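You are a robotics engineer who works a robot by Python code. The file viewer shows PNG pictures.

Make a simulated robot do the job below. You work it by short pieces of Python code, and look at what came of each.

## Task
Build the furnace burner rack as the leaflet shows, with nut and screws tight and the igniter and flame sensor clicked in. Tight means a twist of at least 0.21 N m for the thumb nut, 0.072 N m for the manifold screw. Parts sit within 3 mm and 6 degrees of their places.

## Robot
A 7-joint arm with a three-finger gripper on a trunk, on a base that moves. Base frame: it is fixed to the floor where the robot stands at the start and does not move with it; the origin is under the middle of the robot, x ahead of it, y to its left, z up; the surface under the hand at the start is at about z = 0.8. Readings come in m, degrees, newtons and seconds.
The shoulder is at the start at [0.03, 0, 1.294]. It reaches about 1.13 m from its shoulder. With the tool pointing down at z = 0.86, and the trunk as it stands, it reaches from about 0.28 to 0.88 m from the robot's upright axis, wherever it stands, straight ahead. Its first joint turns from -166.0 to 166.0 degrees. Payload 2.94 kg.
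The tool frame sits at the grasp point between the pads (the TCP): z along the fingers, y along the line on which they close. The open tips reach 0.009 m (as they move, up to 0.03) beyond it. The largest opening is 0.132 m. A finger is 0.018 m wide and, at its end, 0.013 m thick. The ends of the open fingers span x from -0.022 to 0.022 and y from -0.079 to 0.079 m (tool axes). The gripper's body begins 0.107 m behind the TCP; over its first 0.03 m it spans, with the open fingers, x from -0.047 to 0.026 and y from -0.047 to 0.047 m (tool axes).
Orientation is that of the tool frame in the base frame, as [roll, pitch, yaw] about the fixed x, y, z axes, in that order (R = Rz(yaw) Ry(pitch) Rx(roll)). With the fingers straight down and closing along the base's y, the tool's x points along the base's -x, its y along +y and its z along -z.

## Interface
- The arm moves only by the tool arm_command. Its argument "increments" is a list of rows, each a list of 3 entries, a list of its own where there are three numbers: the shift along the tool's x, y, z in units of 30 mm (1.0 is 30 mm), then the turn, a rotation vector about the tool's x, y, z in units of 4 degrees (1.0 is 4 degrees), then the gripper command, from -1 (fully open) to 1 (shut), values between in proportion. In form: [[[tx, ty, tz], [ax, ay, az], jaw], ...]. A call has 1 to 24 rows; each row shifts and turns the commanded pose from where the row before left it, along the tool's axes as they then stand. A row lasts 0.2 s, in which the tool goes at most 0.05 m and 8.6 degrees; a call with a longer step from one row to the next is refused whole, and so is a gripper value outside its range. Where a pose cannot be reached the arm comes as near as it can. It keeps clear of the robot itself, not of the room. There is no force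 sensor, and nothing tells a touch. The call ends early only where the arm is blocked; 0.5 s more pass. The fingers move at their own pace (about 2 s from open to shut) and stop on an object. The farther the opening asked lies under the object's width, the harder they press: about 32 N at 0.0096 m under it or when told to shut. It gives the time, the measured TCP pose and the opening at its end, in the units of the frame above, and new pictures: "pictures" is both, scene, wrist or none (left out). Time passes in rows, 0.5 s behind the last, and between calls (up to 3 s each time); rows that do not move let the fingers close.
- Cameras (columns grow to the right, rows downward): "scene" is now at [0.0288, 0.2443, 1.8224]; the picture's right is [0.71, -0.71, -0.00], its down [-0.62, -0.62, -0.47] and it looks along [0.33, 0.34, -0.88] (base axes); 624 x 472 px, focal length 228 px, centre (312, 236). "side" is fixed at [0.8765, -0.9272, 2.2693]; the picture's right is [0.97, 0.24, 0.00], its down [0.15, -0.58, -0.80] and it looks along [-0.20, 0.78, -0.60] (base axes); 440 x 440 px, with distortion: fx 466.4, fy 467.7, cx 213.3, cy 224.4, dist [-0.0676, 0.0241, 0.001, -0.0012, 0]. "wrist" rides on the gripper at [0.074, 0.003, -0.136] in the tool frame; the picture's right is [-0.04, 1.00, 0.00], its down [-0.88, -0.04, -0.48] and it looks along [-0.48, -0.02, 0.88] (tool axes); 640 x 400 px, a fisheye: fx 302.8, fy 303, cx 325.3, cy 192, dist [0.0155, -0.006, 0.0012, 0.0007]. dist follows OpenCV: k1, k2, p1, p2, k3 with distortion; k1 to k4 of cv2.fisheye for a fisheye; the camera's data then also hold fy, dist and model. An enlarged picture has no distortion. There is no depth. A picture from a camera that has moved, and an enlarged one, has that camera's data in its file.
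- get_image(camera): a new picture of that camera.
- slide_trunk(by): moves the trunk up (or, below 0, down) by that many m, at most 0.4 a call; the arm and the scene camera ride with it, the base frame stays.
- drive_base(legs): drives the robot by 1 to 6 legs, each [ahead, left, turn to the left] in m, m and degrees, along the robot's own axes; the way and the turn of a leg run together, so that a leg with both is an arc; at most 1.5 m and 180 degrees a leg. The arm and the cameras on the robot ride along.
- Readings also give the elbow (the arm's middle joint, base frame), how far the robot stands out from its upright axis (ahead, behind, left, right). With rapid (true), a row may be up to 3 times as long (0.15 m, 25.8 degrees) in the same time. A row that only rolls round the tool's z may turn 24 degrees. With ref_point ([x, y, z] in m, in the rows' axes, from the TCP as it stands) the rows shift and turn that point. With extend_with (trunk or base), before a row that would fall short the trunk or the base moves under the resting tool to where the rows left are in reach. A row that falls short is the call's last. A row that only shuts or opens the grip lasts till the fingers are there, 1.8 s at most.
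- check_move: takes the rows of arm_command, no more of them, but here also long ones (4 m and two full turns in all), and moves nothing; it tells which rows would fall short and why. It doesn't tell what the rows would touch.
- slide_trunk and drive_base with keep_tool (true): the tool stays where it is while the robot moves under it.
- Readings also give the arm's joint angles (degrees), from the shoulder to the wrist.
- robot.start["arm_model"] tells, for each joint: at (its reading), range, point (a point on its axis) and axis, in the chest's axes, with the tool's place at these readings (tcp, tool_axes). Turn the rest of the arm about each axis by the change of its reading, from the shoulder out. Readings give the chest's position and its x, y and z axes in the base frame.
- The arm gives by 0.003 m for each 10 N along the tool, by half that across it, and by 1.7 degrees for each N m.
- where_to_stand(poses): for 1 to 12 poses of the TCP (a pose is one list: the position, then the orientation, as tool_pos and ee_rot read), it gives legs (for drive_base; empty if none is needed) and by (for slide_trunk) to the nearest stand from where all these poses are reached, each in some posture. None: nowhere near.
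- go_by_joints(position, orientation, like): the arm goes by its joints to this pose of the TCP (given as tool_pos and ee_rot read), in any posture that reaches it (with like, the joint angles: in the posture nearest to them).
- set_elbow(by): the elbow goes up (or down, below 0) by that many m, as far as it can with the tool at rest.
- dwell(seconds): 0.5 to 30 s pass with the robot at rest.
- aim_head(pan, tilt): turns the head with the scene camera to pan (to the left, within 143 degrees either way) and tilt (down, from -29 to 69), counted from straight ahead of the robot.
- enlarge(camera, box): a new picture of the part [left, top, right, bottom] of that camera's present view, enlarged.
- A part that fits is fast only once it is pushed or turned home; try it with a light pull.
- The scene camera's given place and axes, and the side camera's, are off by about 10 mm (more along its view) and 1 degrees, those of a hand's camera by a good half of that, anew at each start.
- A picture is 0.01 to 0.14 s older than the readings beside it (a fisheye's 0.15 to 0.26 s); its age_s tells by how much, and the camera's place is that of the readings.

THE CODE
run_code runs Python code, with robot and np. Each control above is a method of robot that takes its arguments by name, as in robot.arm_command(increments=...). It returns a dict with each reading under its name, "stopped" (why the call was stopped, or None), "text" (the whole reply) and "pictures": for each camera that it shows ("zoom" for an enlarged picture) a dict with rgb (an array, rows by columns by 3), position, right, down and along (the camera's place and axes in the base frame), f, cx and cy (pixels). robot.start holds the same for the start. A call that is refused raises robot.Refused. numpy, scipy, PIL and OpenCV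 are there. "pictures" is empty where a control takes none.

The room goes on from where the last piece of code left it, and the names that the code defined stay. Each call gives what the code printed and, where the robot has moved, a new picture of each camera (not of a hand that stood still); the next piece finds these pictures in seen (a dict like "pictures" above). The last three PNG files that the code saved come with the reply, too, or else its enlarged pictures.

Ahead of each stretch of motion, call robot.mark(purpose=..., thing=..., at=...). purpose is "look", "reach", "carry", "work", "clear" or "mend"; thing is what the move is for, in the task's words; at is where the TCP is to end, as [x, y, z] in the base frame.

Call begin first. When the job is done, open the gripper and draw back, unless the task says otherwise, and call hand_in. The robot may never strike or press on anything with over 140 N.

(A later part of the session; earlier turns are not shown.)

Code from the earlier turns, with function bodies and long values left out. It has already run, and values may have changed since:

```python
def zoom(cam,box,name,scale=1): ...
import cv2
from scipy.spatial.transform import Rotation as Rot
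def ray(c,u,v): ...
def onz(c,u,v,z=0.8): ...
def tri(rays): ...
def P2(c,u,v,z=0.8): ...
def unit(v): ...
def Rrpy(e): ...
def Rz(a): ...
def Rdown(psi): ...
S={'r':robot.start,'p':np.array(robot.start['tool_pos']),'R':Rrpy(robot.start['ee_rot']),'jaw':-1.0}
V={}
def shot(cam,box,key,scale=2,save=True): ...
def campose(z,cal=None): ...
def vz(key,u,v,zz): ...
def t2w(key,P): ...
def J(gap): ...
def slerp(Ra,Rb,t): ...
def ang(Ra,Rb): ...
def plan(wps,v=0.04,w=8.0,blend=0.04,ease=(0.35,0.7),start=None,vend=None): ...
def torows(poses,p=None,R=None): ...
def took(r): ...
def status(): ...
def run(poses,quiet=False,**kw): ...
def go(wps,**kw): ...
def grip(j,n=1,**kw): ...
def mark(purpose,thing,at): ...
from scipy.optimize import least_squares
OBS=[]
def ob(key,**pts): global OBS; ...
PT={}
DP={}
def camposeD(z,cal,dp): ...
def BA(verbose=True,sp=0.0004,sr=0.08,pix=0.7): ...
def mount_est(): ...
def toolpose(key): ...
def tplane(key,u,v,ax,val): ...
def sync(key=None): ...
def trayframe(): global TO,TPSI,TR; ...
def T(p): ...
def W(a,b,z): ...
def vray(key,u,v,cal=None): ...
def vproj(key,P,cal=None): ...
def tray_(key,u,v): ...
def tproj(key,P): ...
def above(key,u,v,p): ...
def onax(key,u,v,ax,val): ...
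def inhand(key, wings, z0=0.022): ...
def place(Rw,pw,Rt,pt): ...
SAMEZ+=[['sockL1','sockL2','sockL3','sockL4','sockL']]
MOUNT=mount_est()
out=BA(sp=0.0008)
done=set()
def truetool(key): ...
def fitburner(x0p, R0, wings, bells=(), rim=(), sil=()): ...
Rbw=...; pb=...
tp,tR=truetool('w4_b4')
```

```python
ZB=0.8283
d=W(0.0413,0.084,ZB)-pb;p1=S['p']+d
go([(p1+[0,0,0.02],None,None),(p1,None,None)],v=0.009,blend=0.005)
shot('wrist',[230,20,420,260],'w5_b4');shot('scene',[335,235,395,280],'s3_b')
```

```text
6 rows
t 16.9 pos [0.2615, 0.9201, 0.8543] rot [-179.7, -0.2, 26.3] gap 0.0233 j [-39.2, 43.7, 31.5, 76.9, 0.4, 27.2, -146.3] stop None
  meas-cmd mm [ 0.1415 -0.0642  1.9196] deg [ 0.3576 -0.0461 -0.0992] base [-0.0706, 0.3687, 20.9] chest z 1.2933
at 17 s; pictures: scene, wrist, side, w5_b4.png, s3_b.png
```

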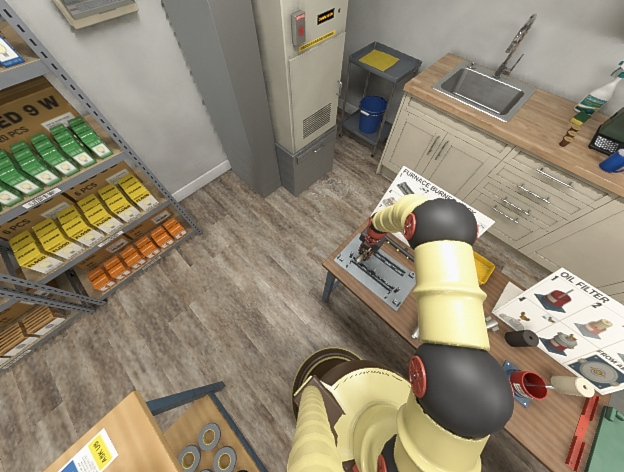

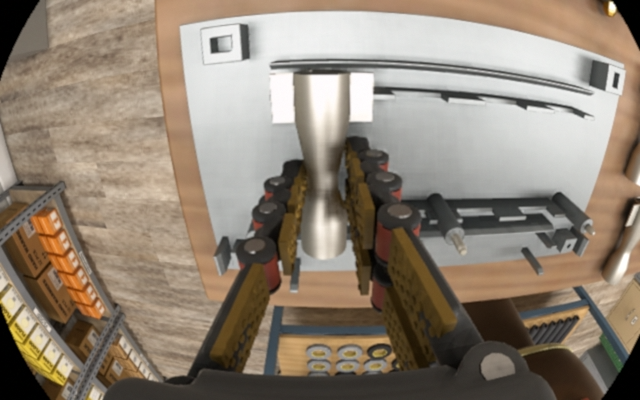

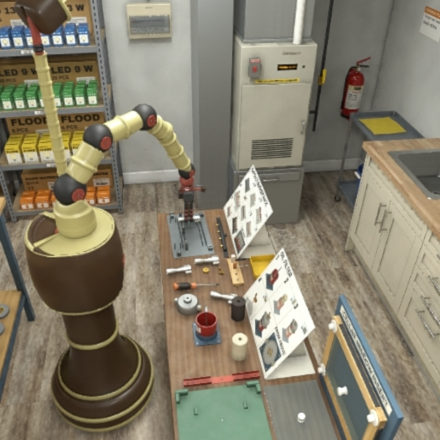

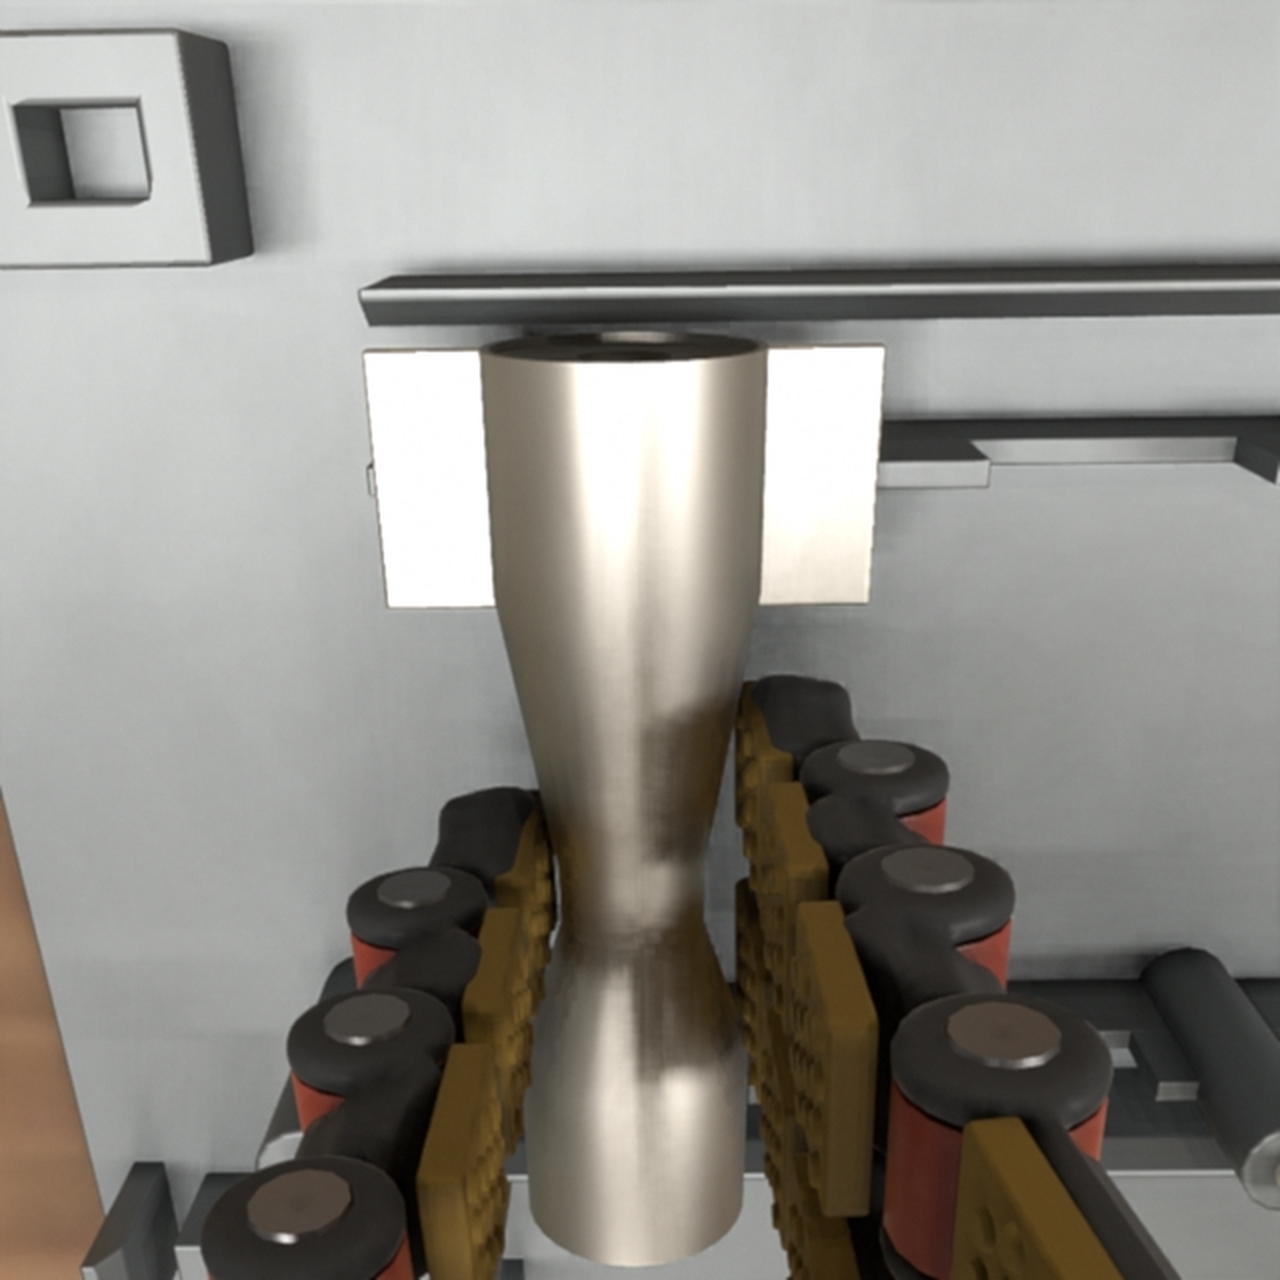

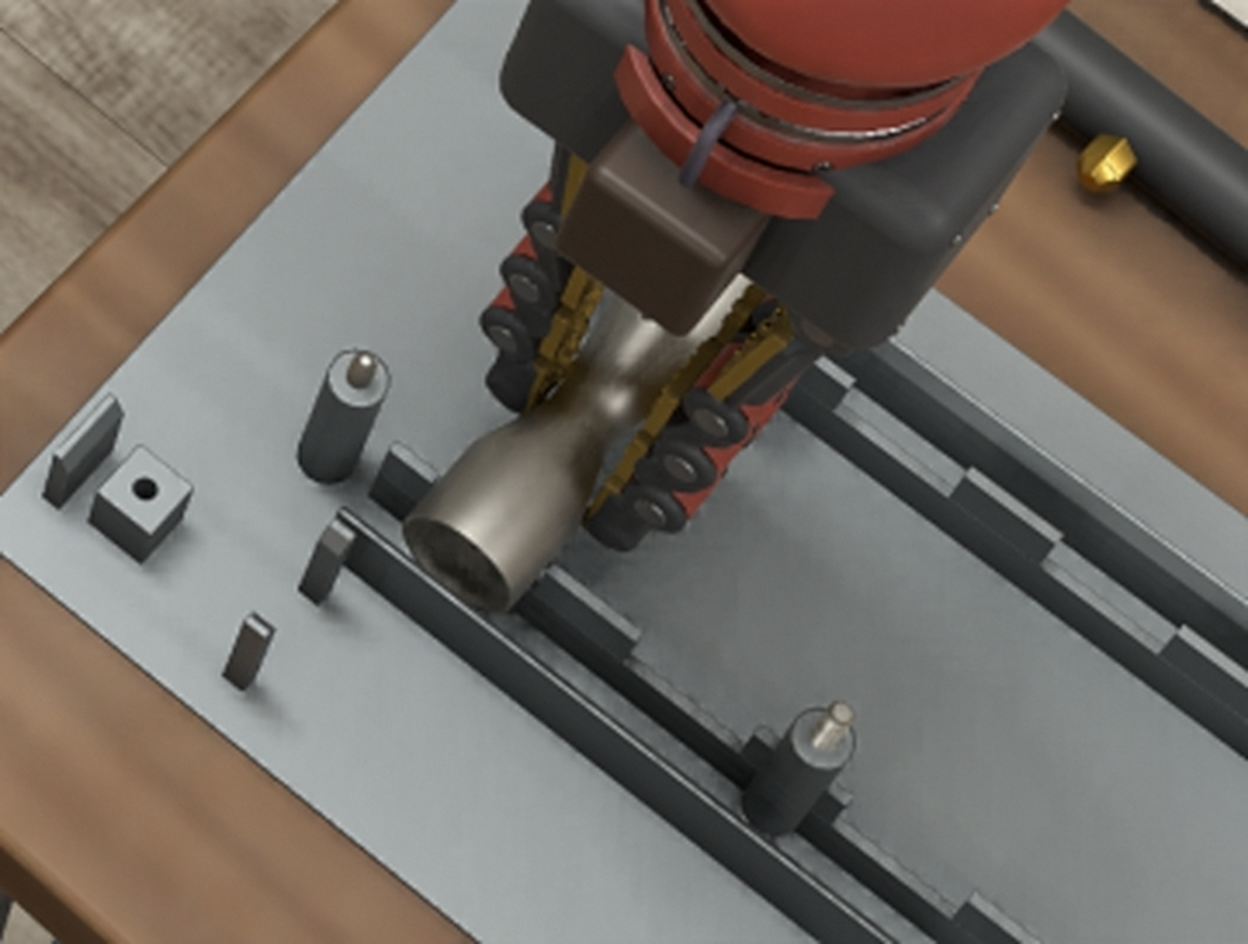

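```python
def locate(obs,sp=0.0015,sr=0.1):
    # obs: list of (key,world point or name,u,v), all from one pose; sets DP of that pose
    z=V[obs[0][0]];pid=(z['cam'],z['pose_id'])
    def f(x):
        DP[pid]=x;E=[(vproj(k,PT[p] if isinstance(p,str) else p)-(u,v))/V[k]['scale']/0.8 for k,p,u,v in obs]
        return np.r_[np.concatenate(E),x[:3]/sp,x[3:]/np.radians(sr)]
    s=least_squares(f,np.zeros(6),x_scale=1e-3,loss='soft_l1',f_scale=2);DP[pid]=s.x
    print('locate',s.x[:3]*1e3,np.degrees(s.x[3:]),'resid',np.round(s.fun[:-6],1))
ob('w4_r',tA=(429,340),tB=(596,337),tC=(810,336),tD=(978,334),fA=(665,816),fB=(803,815))
ob('w4_b4',tE=(955,451),tA=(1196,448))
ob('w3_t3',tA=(682,569),tB=(574,535),tC=(440,486),tD=(330,449),tE=(809,617),fB=(544,41),fA=(663,88))
ob('w3_t1',fB=(702,812),fA=(844,871))
ob('w3_t3',fB=(551,24),fA=(671,72))
ob('s1_rail',tE=(417,320),tA=(541,398),tB=(629,469),tC=(749,555),tD=(843,626))
OBS=[o for o in OBS if not(o[0]=='s1_rail')]
SAMEZ+=[['tA','tB','tC','tD','tE'],['fA','fB']]
out=BA(sp=0.0008,verbose=False);trayframe()
for n in ['tA','tB','tC','tD','tE','fA','fB','FL']: print(n,T(PT[n]))
shot('wrist',[390,60,620,290],'w5_r')
locate([('w5_b4','sockL2',177,30),('w5_b4','sockL3',209,265),('w5_b4','tE',989,486)])
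tp,tR=truetool('w5_b4');print((tp-S['p'])*1e3,T(tp+tR@np.array([0.0045,-0.0016,0.0252])))
```

```text
tA [0.0806 0.0121 0.8262]
tB [ 0.0808 -0.0125  0.8261]
tC [ 0.0806 -0.0438  0.8261]
tD [ 0.0807 -0.0684  0.8261]
tE [0.0807 0.0436 0.8262]
fA [-0.0012 -0.0438  0.8264]
fB [-0.0013 -0.0685  0.8263]
FL [-0.0684  0.1745  0.7982]
locate [ 0.7487 -0.4965  0.975 ] [-0.0043 -0.0133  0.0344] resid [-1.3  0.5  1.1 -0.6  0.3  0. ]
[1.2669 0.9004 3.1071] [0.0407 0.0835 0.8303]
at 17 s; pictures: w5_r.png
```

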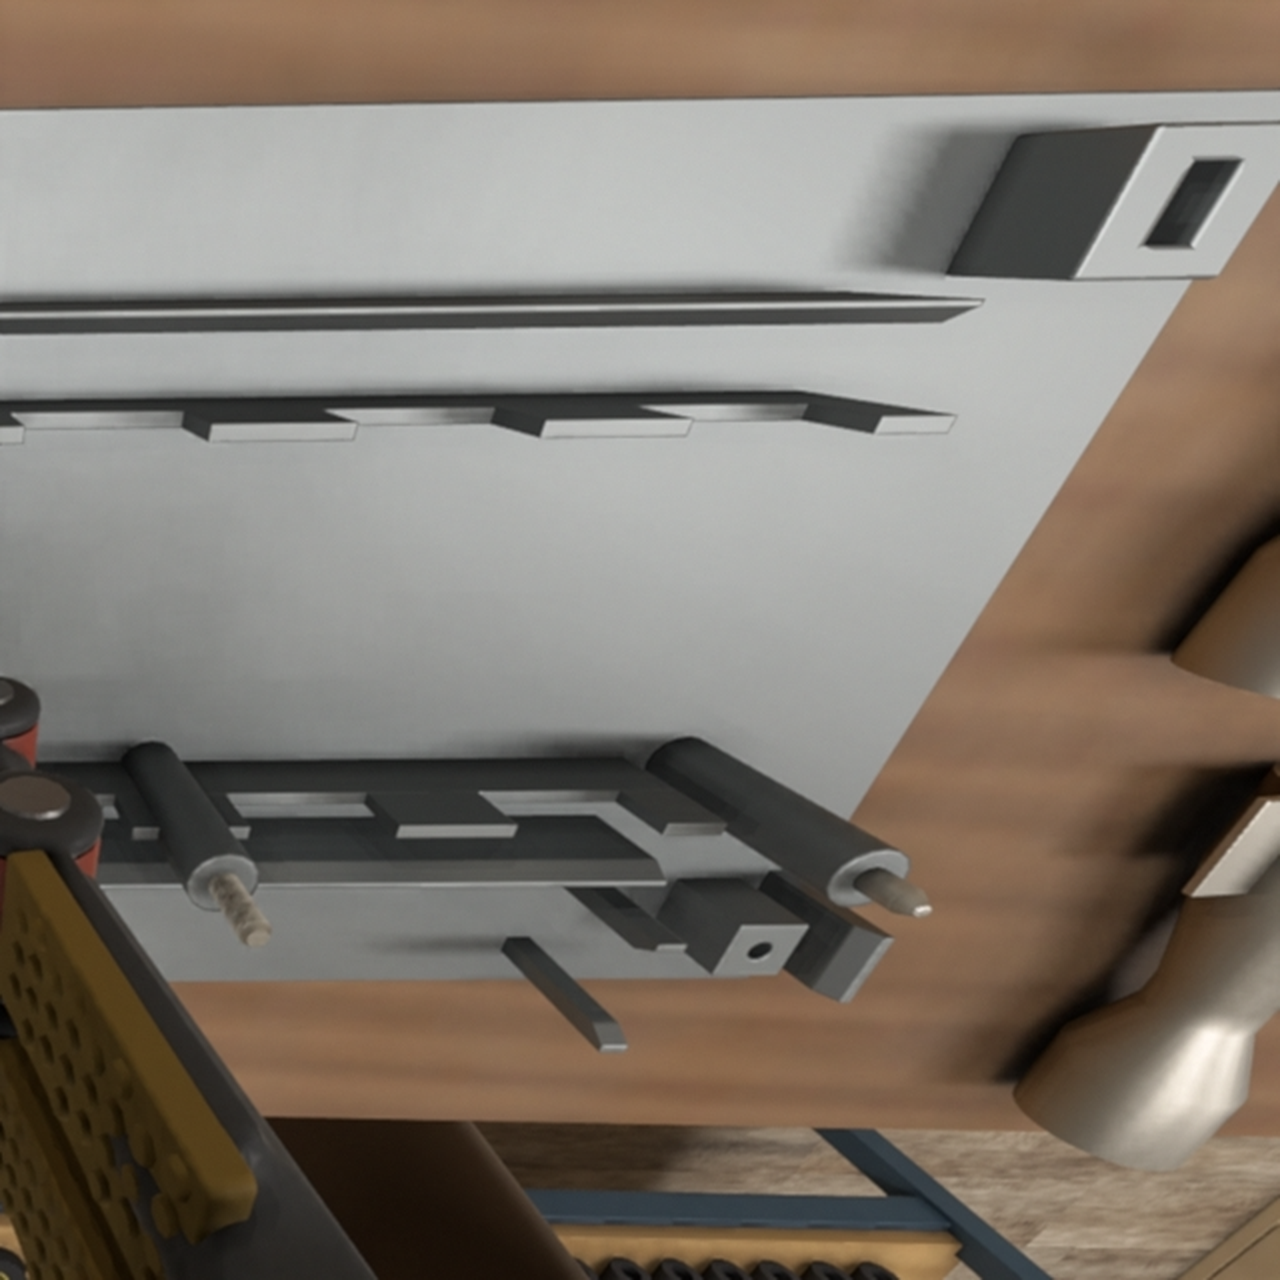

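```python
print(V['w5_r']['position'],V['w5_b4']['position'],V['w5_r']['age_s'],V['w5_b4']['age_s'])
locate([('w5_r','stud',258,937),('w5_r','pinR',925,911),('w5_r','holeR',759,951),('w5_r','tA',209,440),('w5_r','tB',354,438),('w5_r','tC',540,436),('w5_r','tD',687,434),('w5_r','fA',396,837),('w5_r','fB',514,835)])
tp,tR=truetool('w5_r');print((tp-S['p'])*1e3,T(tp+tR@np.array([0.0045,-0.0016,0.0252])))
shot('wrist',[230,20,420,260],'w5_b4b',save=False)
a_=cv2.cvtColor(V['w5_b4']['rgb'],cv2.COLOR_RGB2GRAY).astype(np.float32);b_=cv2.cvtColor(V['w5_b4b']['rgb'],cv2.COLOR_RGB2GRAY).astype(np.float32)
print(cv2.phaseCorrelate(a_[:150,:150].copy(),b_[:150,:150].copy()))
print(onax('w5_r',183,412,0,0.084),onax('w5_r',212,423,0,0.084),onax('w5_r',493,408,0,0.084),onax('w5_r',366,793,0,0.0014),onax('w5_r',398,825,0,0.0014))
```

```text
[0.3293 0.9504 0.9905] [0.3293 0.9504 0.9905] 0.179 0.179
locate [ 0.5594 -0.4076  0.9492] [-0.0623 -0.0149  0.0205] resid [-0.7 -0.1  0.2  0.5  0.4 -0.3  0.1  0.3  0.3 -0.6 -0.   0.3 -0.5  0.1  0.5 -0.5 -0.2  0.2]
[1.0736 0.8714 3.1113] [0.0405 0.0835 0.8303]
((0.018971450653765487, 0.027523961707942135), 0.9473730343288845)
[0.084  0.0145 0.8187] [0.084  0.0137 0.8296] [ 0.084  -0.04    0.8181] [ 0.0014 -0.0435  0.8134] [ 0.0014 -0.0434  0.8261]
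at 17 s; pictures: 062_zoom.png
```

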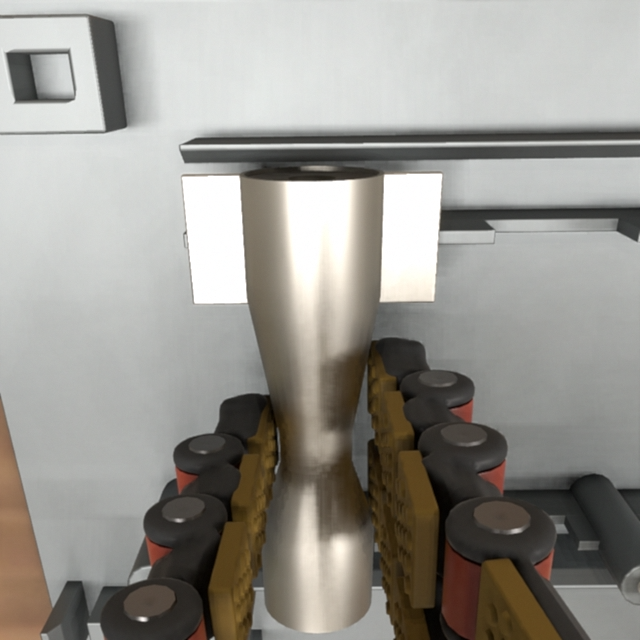

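```python
def burner_from_pts(n):
    A,B,C,D=[PT[n+k] for k in 'ABCD'];e=(A+B)/2
    ab=(B-A+D-C)/2;d=unit([ab[1],-ab[0],0])
    if d@(A-C)<0:d=-d
    return e,np.degrees(np.arctan2(d[1],d[0])),d
for n in ('b1','b2','b3'): print(n,burner_from_pts(n))
e,ps,d=burner_from_pts('b1');print('bell pred',vproj('s1_parts',e-0.11*d),'seen (245,383)')
p0=S['p']-[0,0,0.002]
run([(p0,S['R'],S['jaw']),(p0,S['R'],S['jaw'])]+[(p0,S['R'],J(0.036))],quiet=True)
g=e-0.057*d;g[2]=0.8335
mark('clear','burner',p0+[0,0,0.06])
go([(p0+[0,0,0.06],None,None)],v=0.025,ease=(0.6,),quiet=True)
shot('wrist',[230,20,420,260],'w6_b4')
mark('reach','burner',g)
mid=(p0+g)/2;mid[2]=0.95
P=plan([(mid,Rdown(115),J(0.044)),(np.r_[g[:2],0.91],Rdown(ps),None),(np.r_[g[:2],0.885],None,None)],w=8.5,v=0.03,blend=0.02,ease=(0.6,))
run(P+[P[-1]])
shot('wrist',[230,20,420,260],'w7_b1')
```

```text
b1 (array([0.4862, 0.6761, 0.8117]), np.float64(22.82489066688733), array([0.9217, 0.3879, 0.    ]))
b2 (array([0.3785, 0.5822, 0.8117]), np.float64(28.368650394477317), array([0.8799, 0.4751, 0.    ]))
b3 (array([0.6228, 0.4461, 0.8116]), np.float64(-1.3050856621677427), array([ 0.9997, -0.0228,  0.    ]))
bell pred [245.2409 384.0446] seen (245,383)
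24 rows
t 24.6 pos [0.4336, 0.6525, 0.8846] rot [-179.9, 0.2, -157.1] gap 0.0436 j [-8.5, 33.0, 36.4, 87.9, 0.0, 22.3, 6.6] stop None
  meas-cmd mm [-0.0958 -1.5387 -0.4   ] deg [-0.0144 -0.2231  0.0749] base [-0.0706, 0.3687, 20.9] chest z 1.2938
at 25 s; pictures: scene, wrist, side, w6_b4.png, w7_b1.png
```

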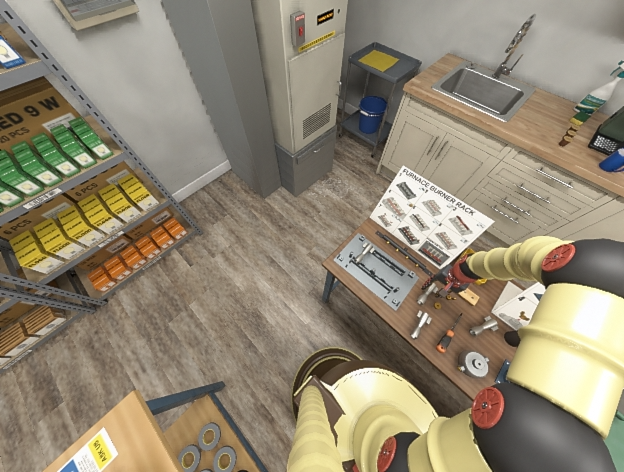

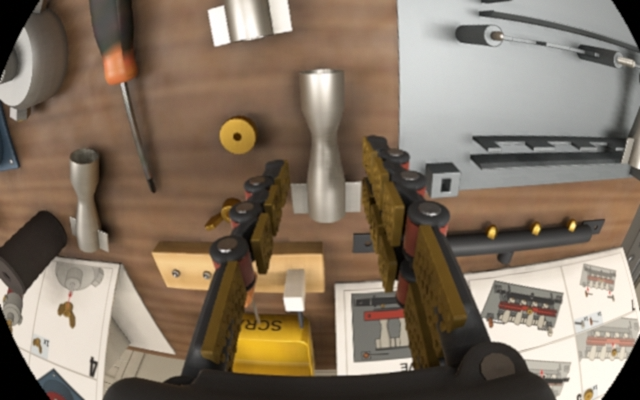

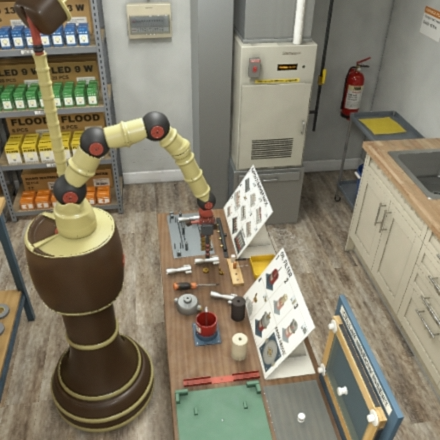

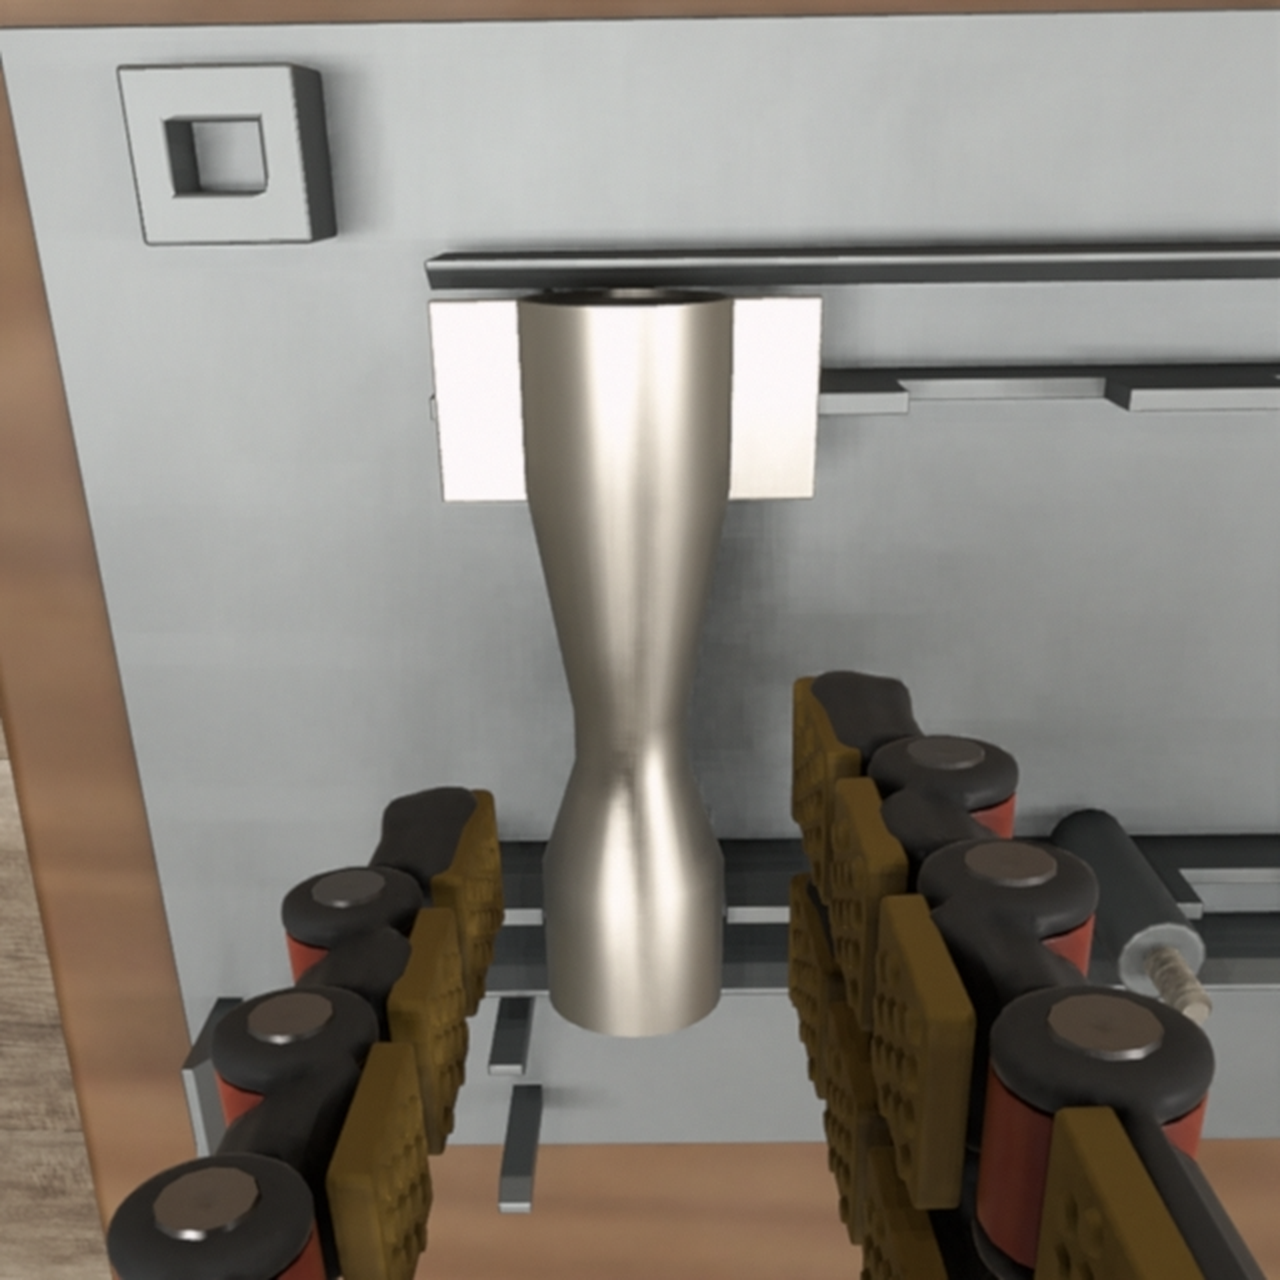

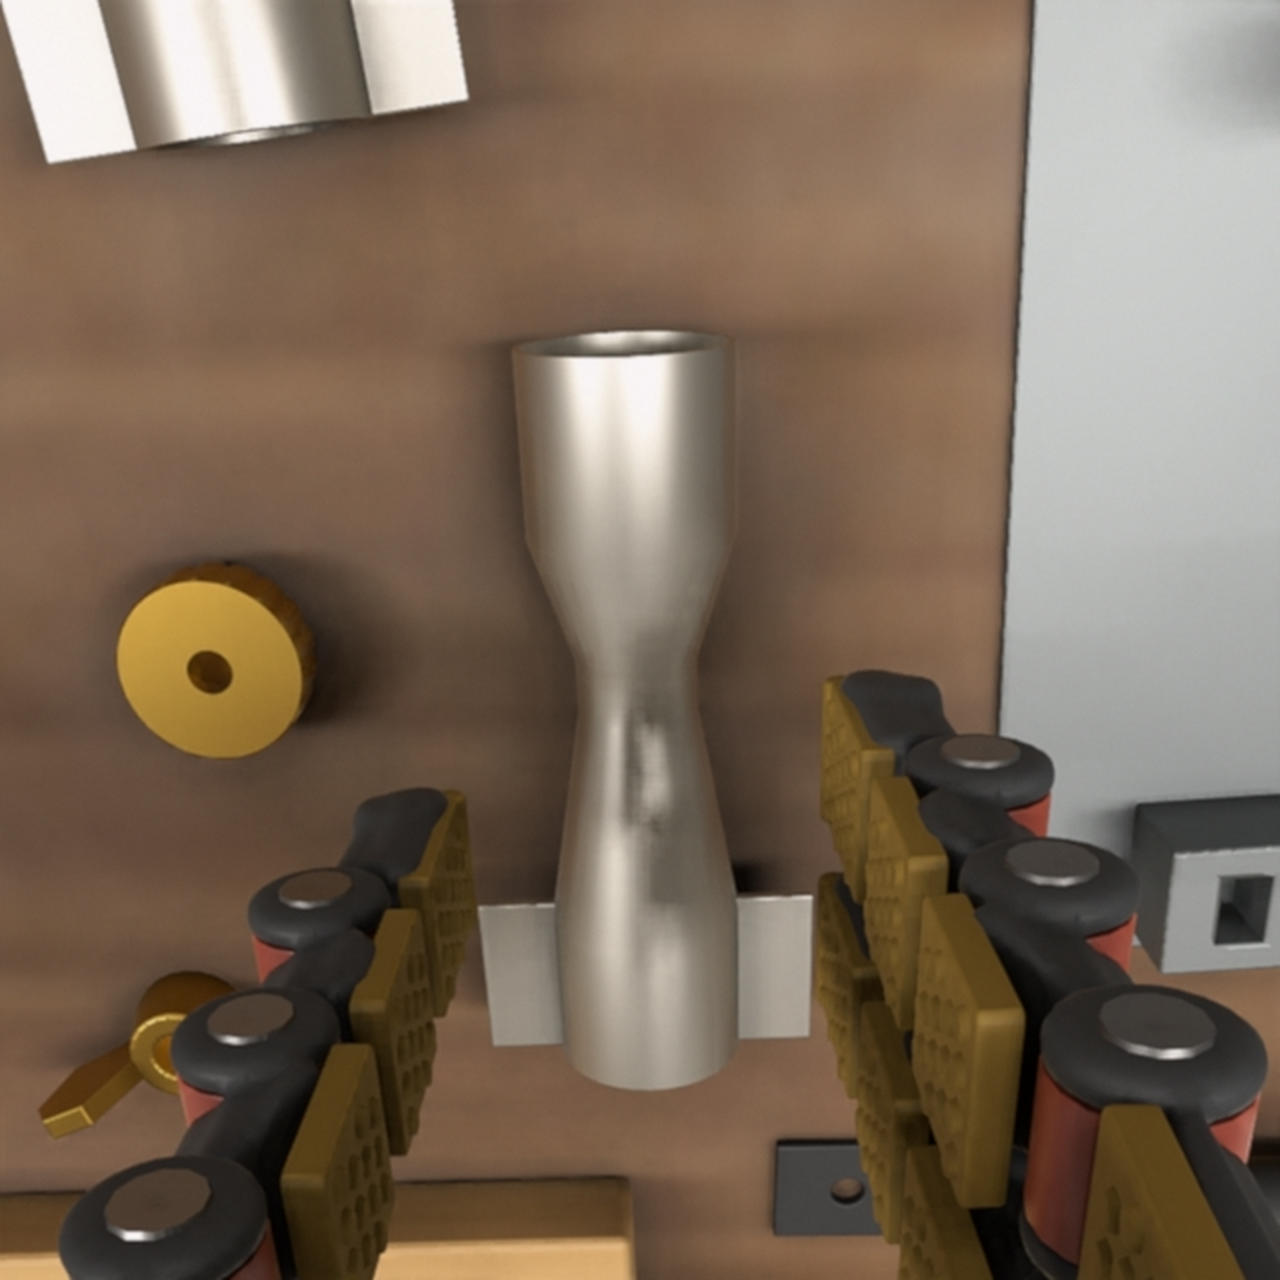

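```python
ob('w7_b1',b1A=(493,1046),b1B=(809,1036),b1C=(479,907),b1D=(811,896),nut=(210,672),b2A=(49,163),b2B=(468,99),manR=(847,1189))
shot('wrist',[430,0,640,200],'w7_t');shot('wrist',[150,235,230,300],'w7_scr');shot('wrist',[60,0,200,200],'w7_sd')
```

```text
at 25 s; pictures: w7_t.png, w7_scr.png, w7_sd.png
```

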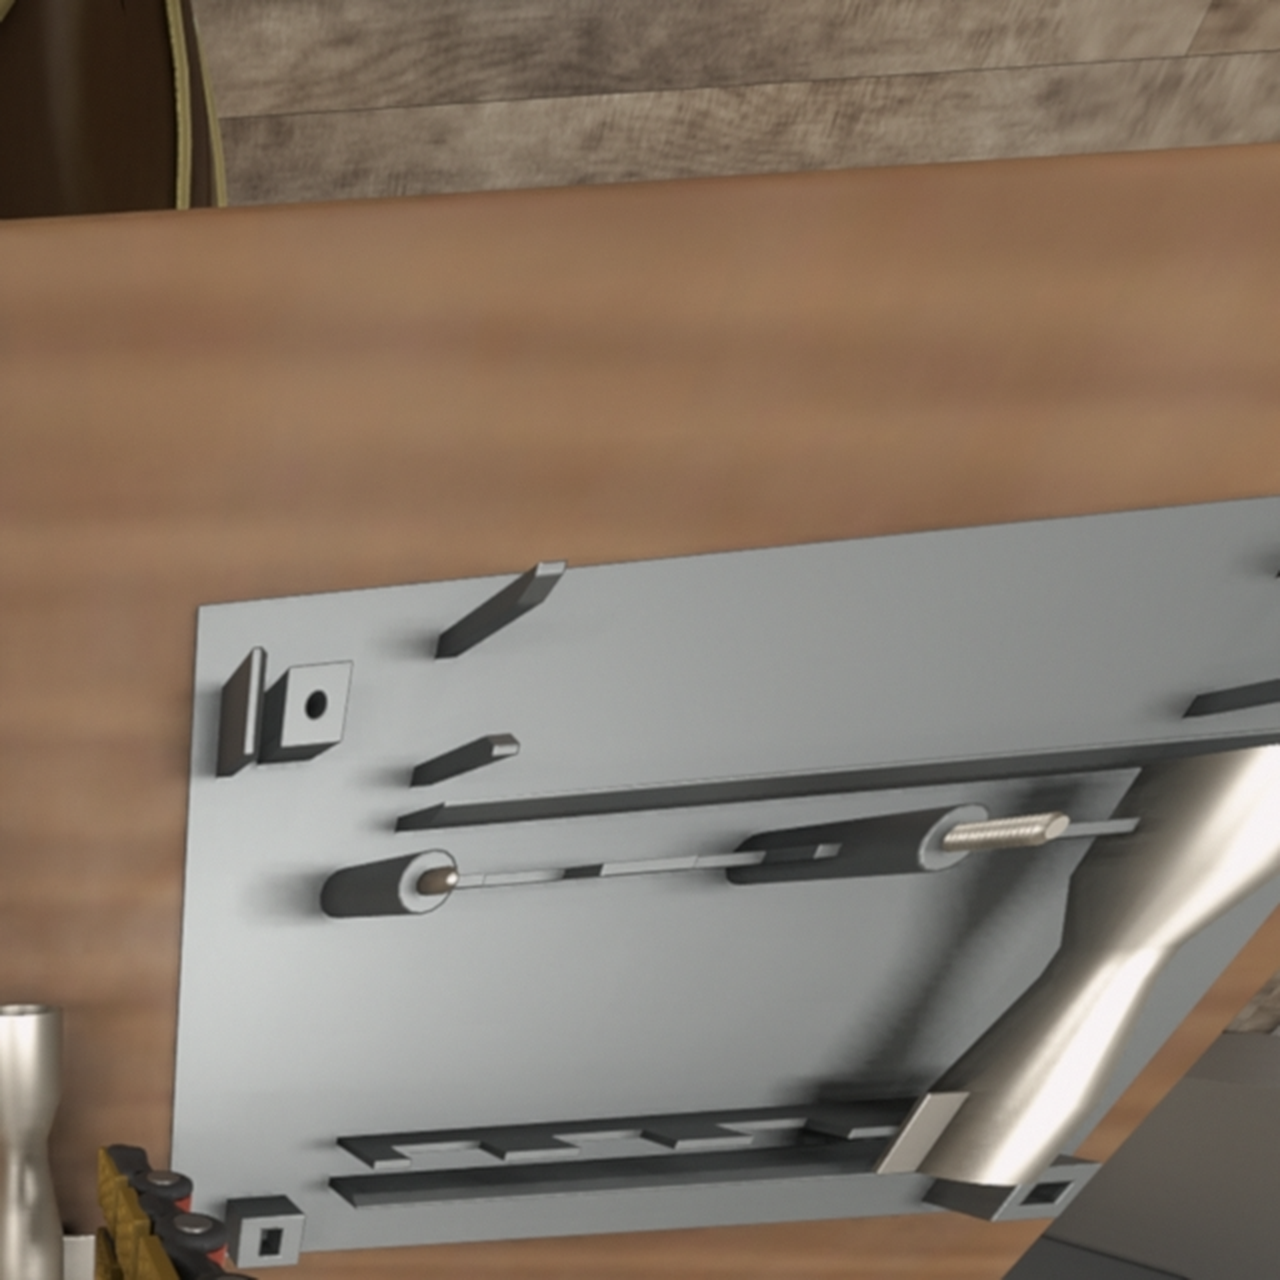

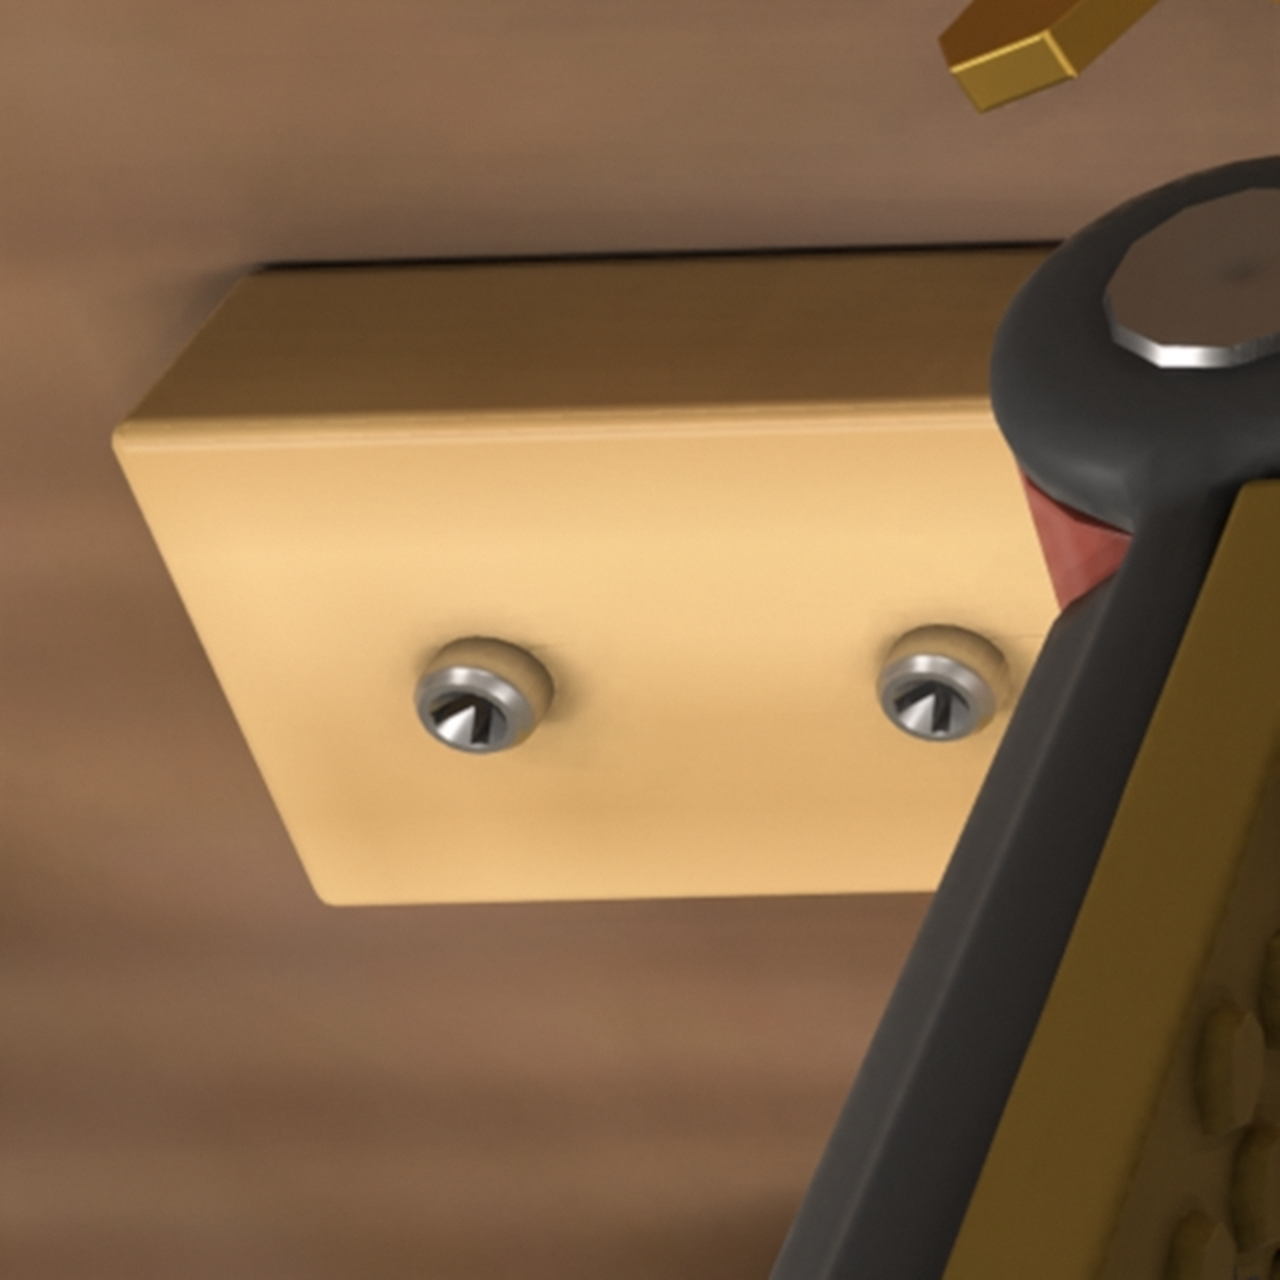

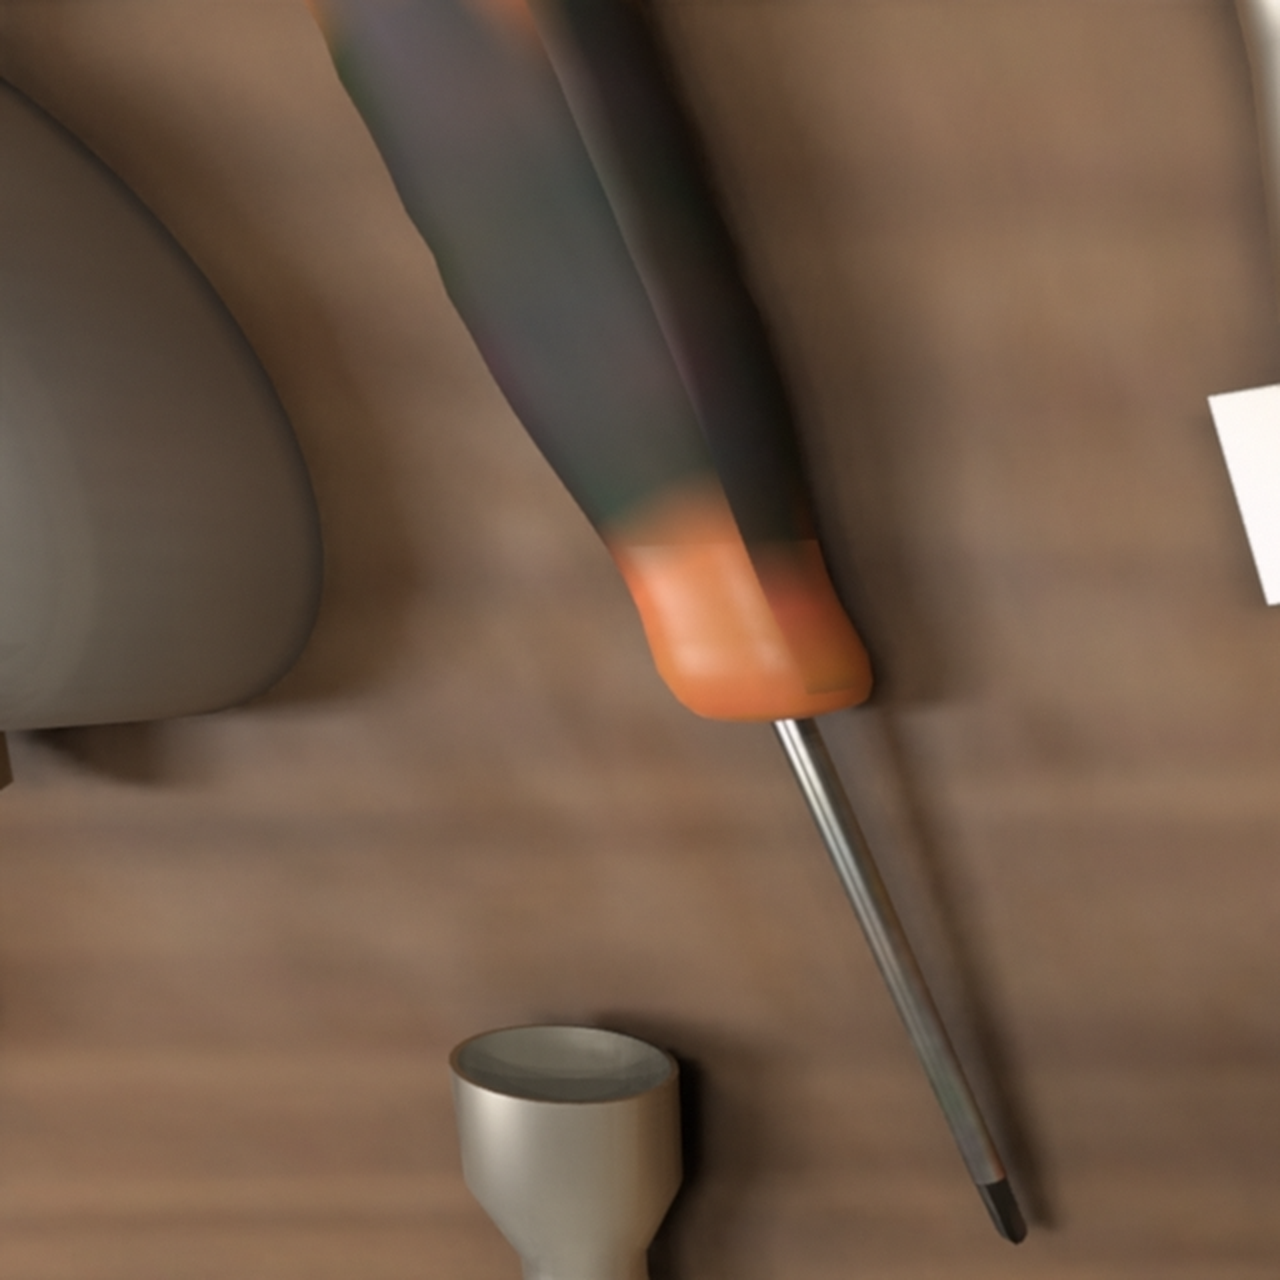

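```python
shot('scene',[412,225,472,275],'s4_leaf1');shot('scene',[368,190,448,255],'s4_leaf2');shot('wrist',[470,270,590,350],'w7_leaf')
```

```text
at 25 s; pictures: s4_leaf1.png, s4_leaf2.png, w7_leaf.png
```

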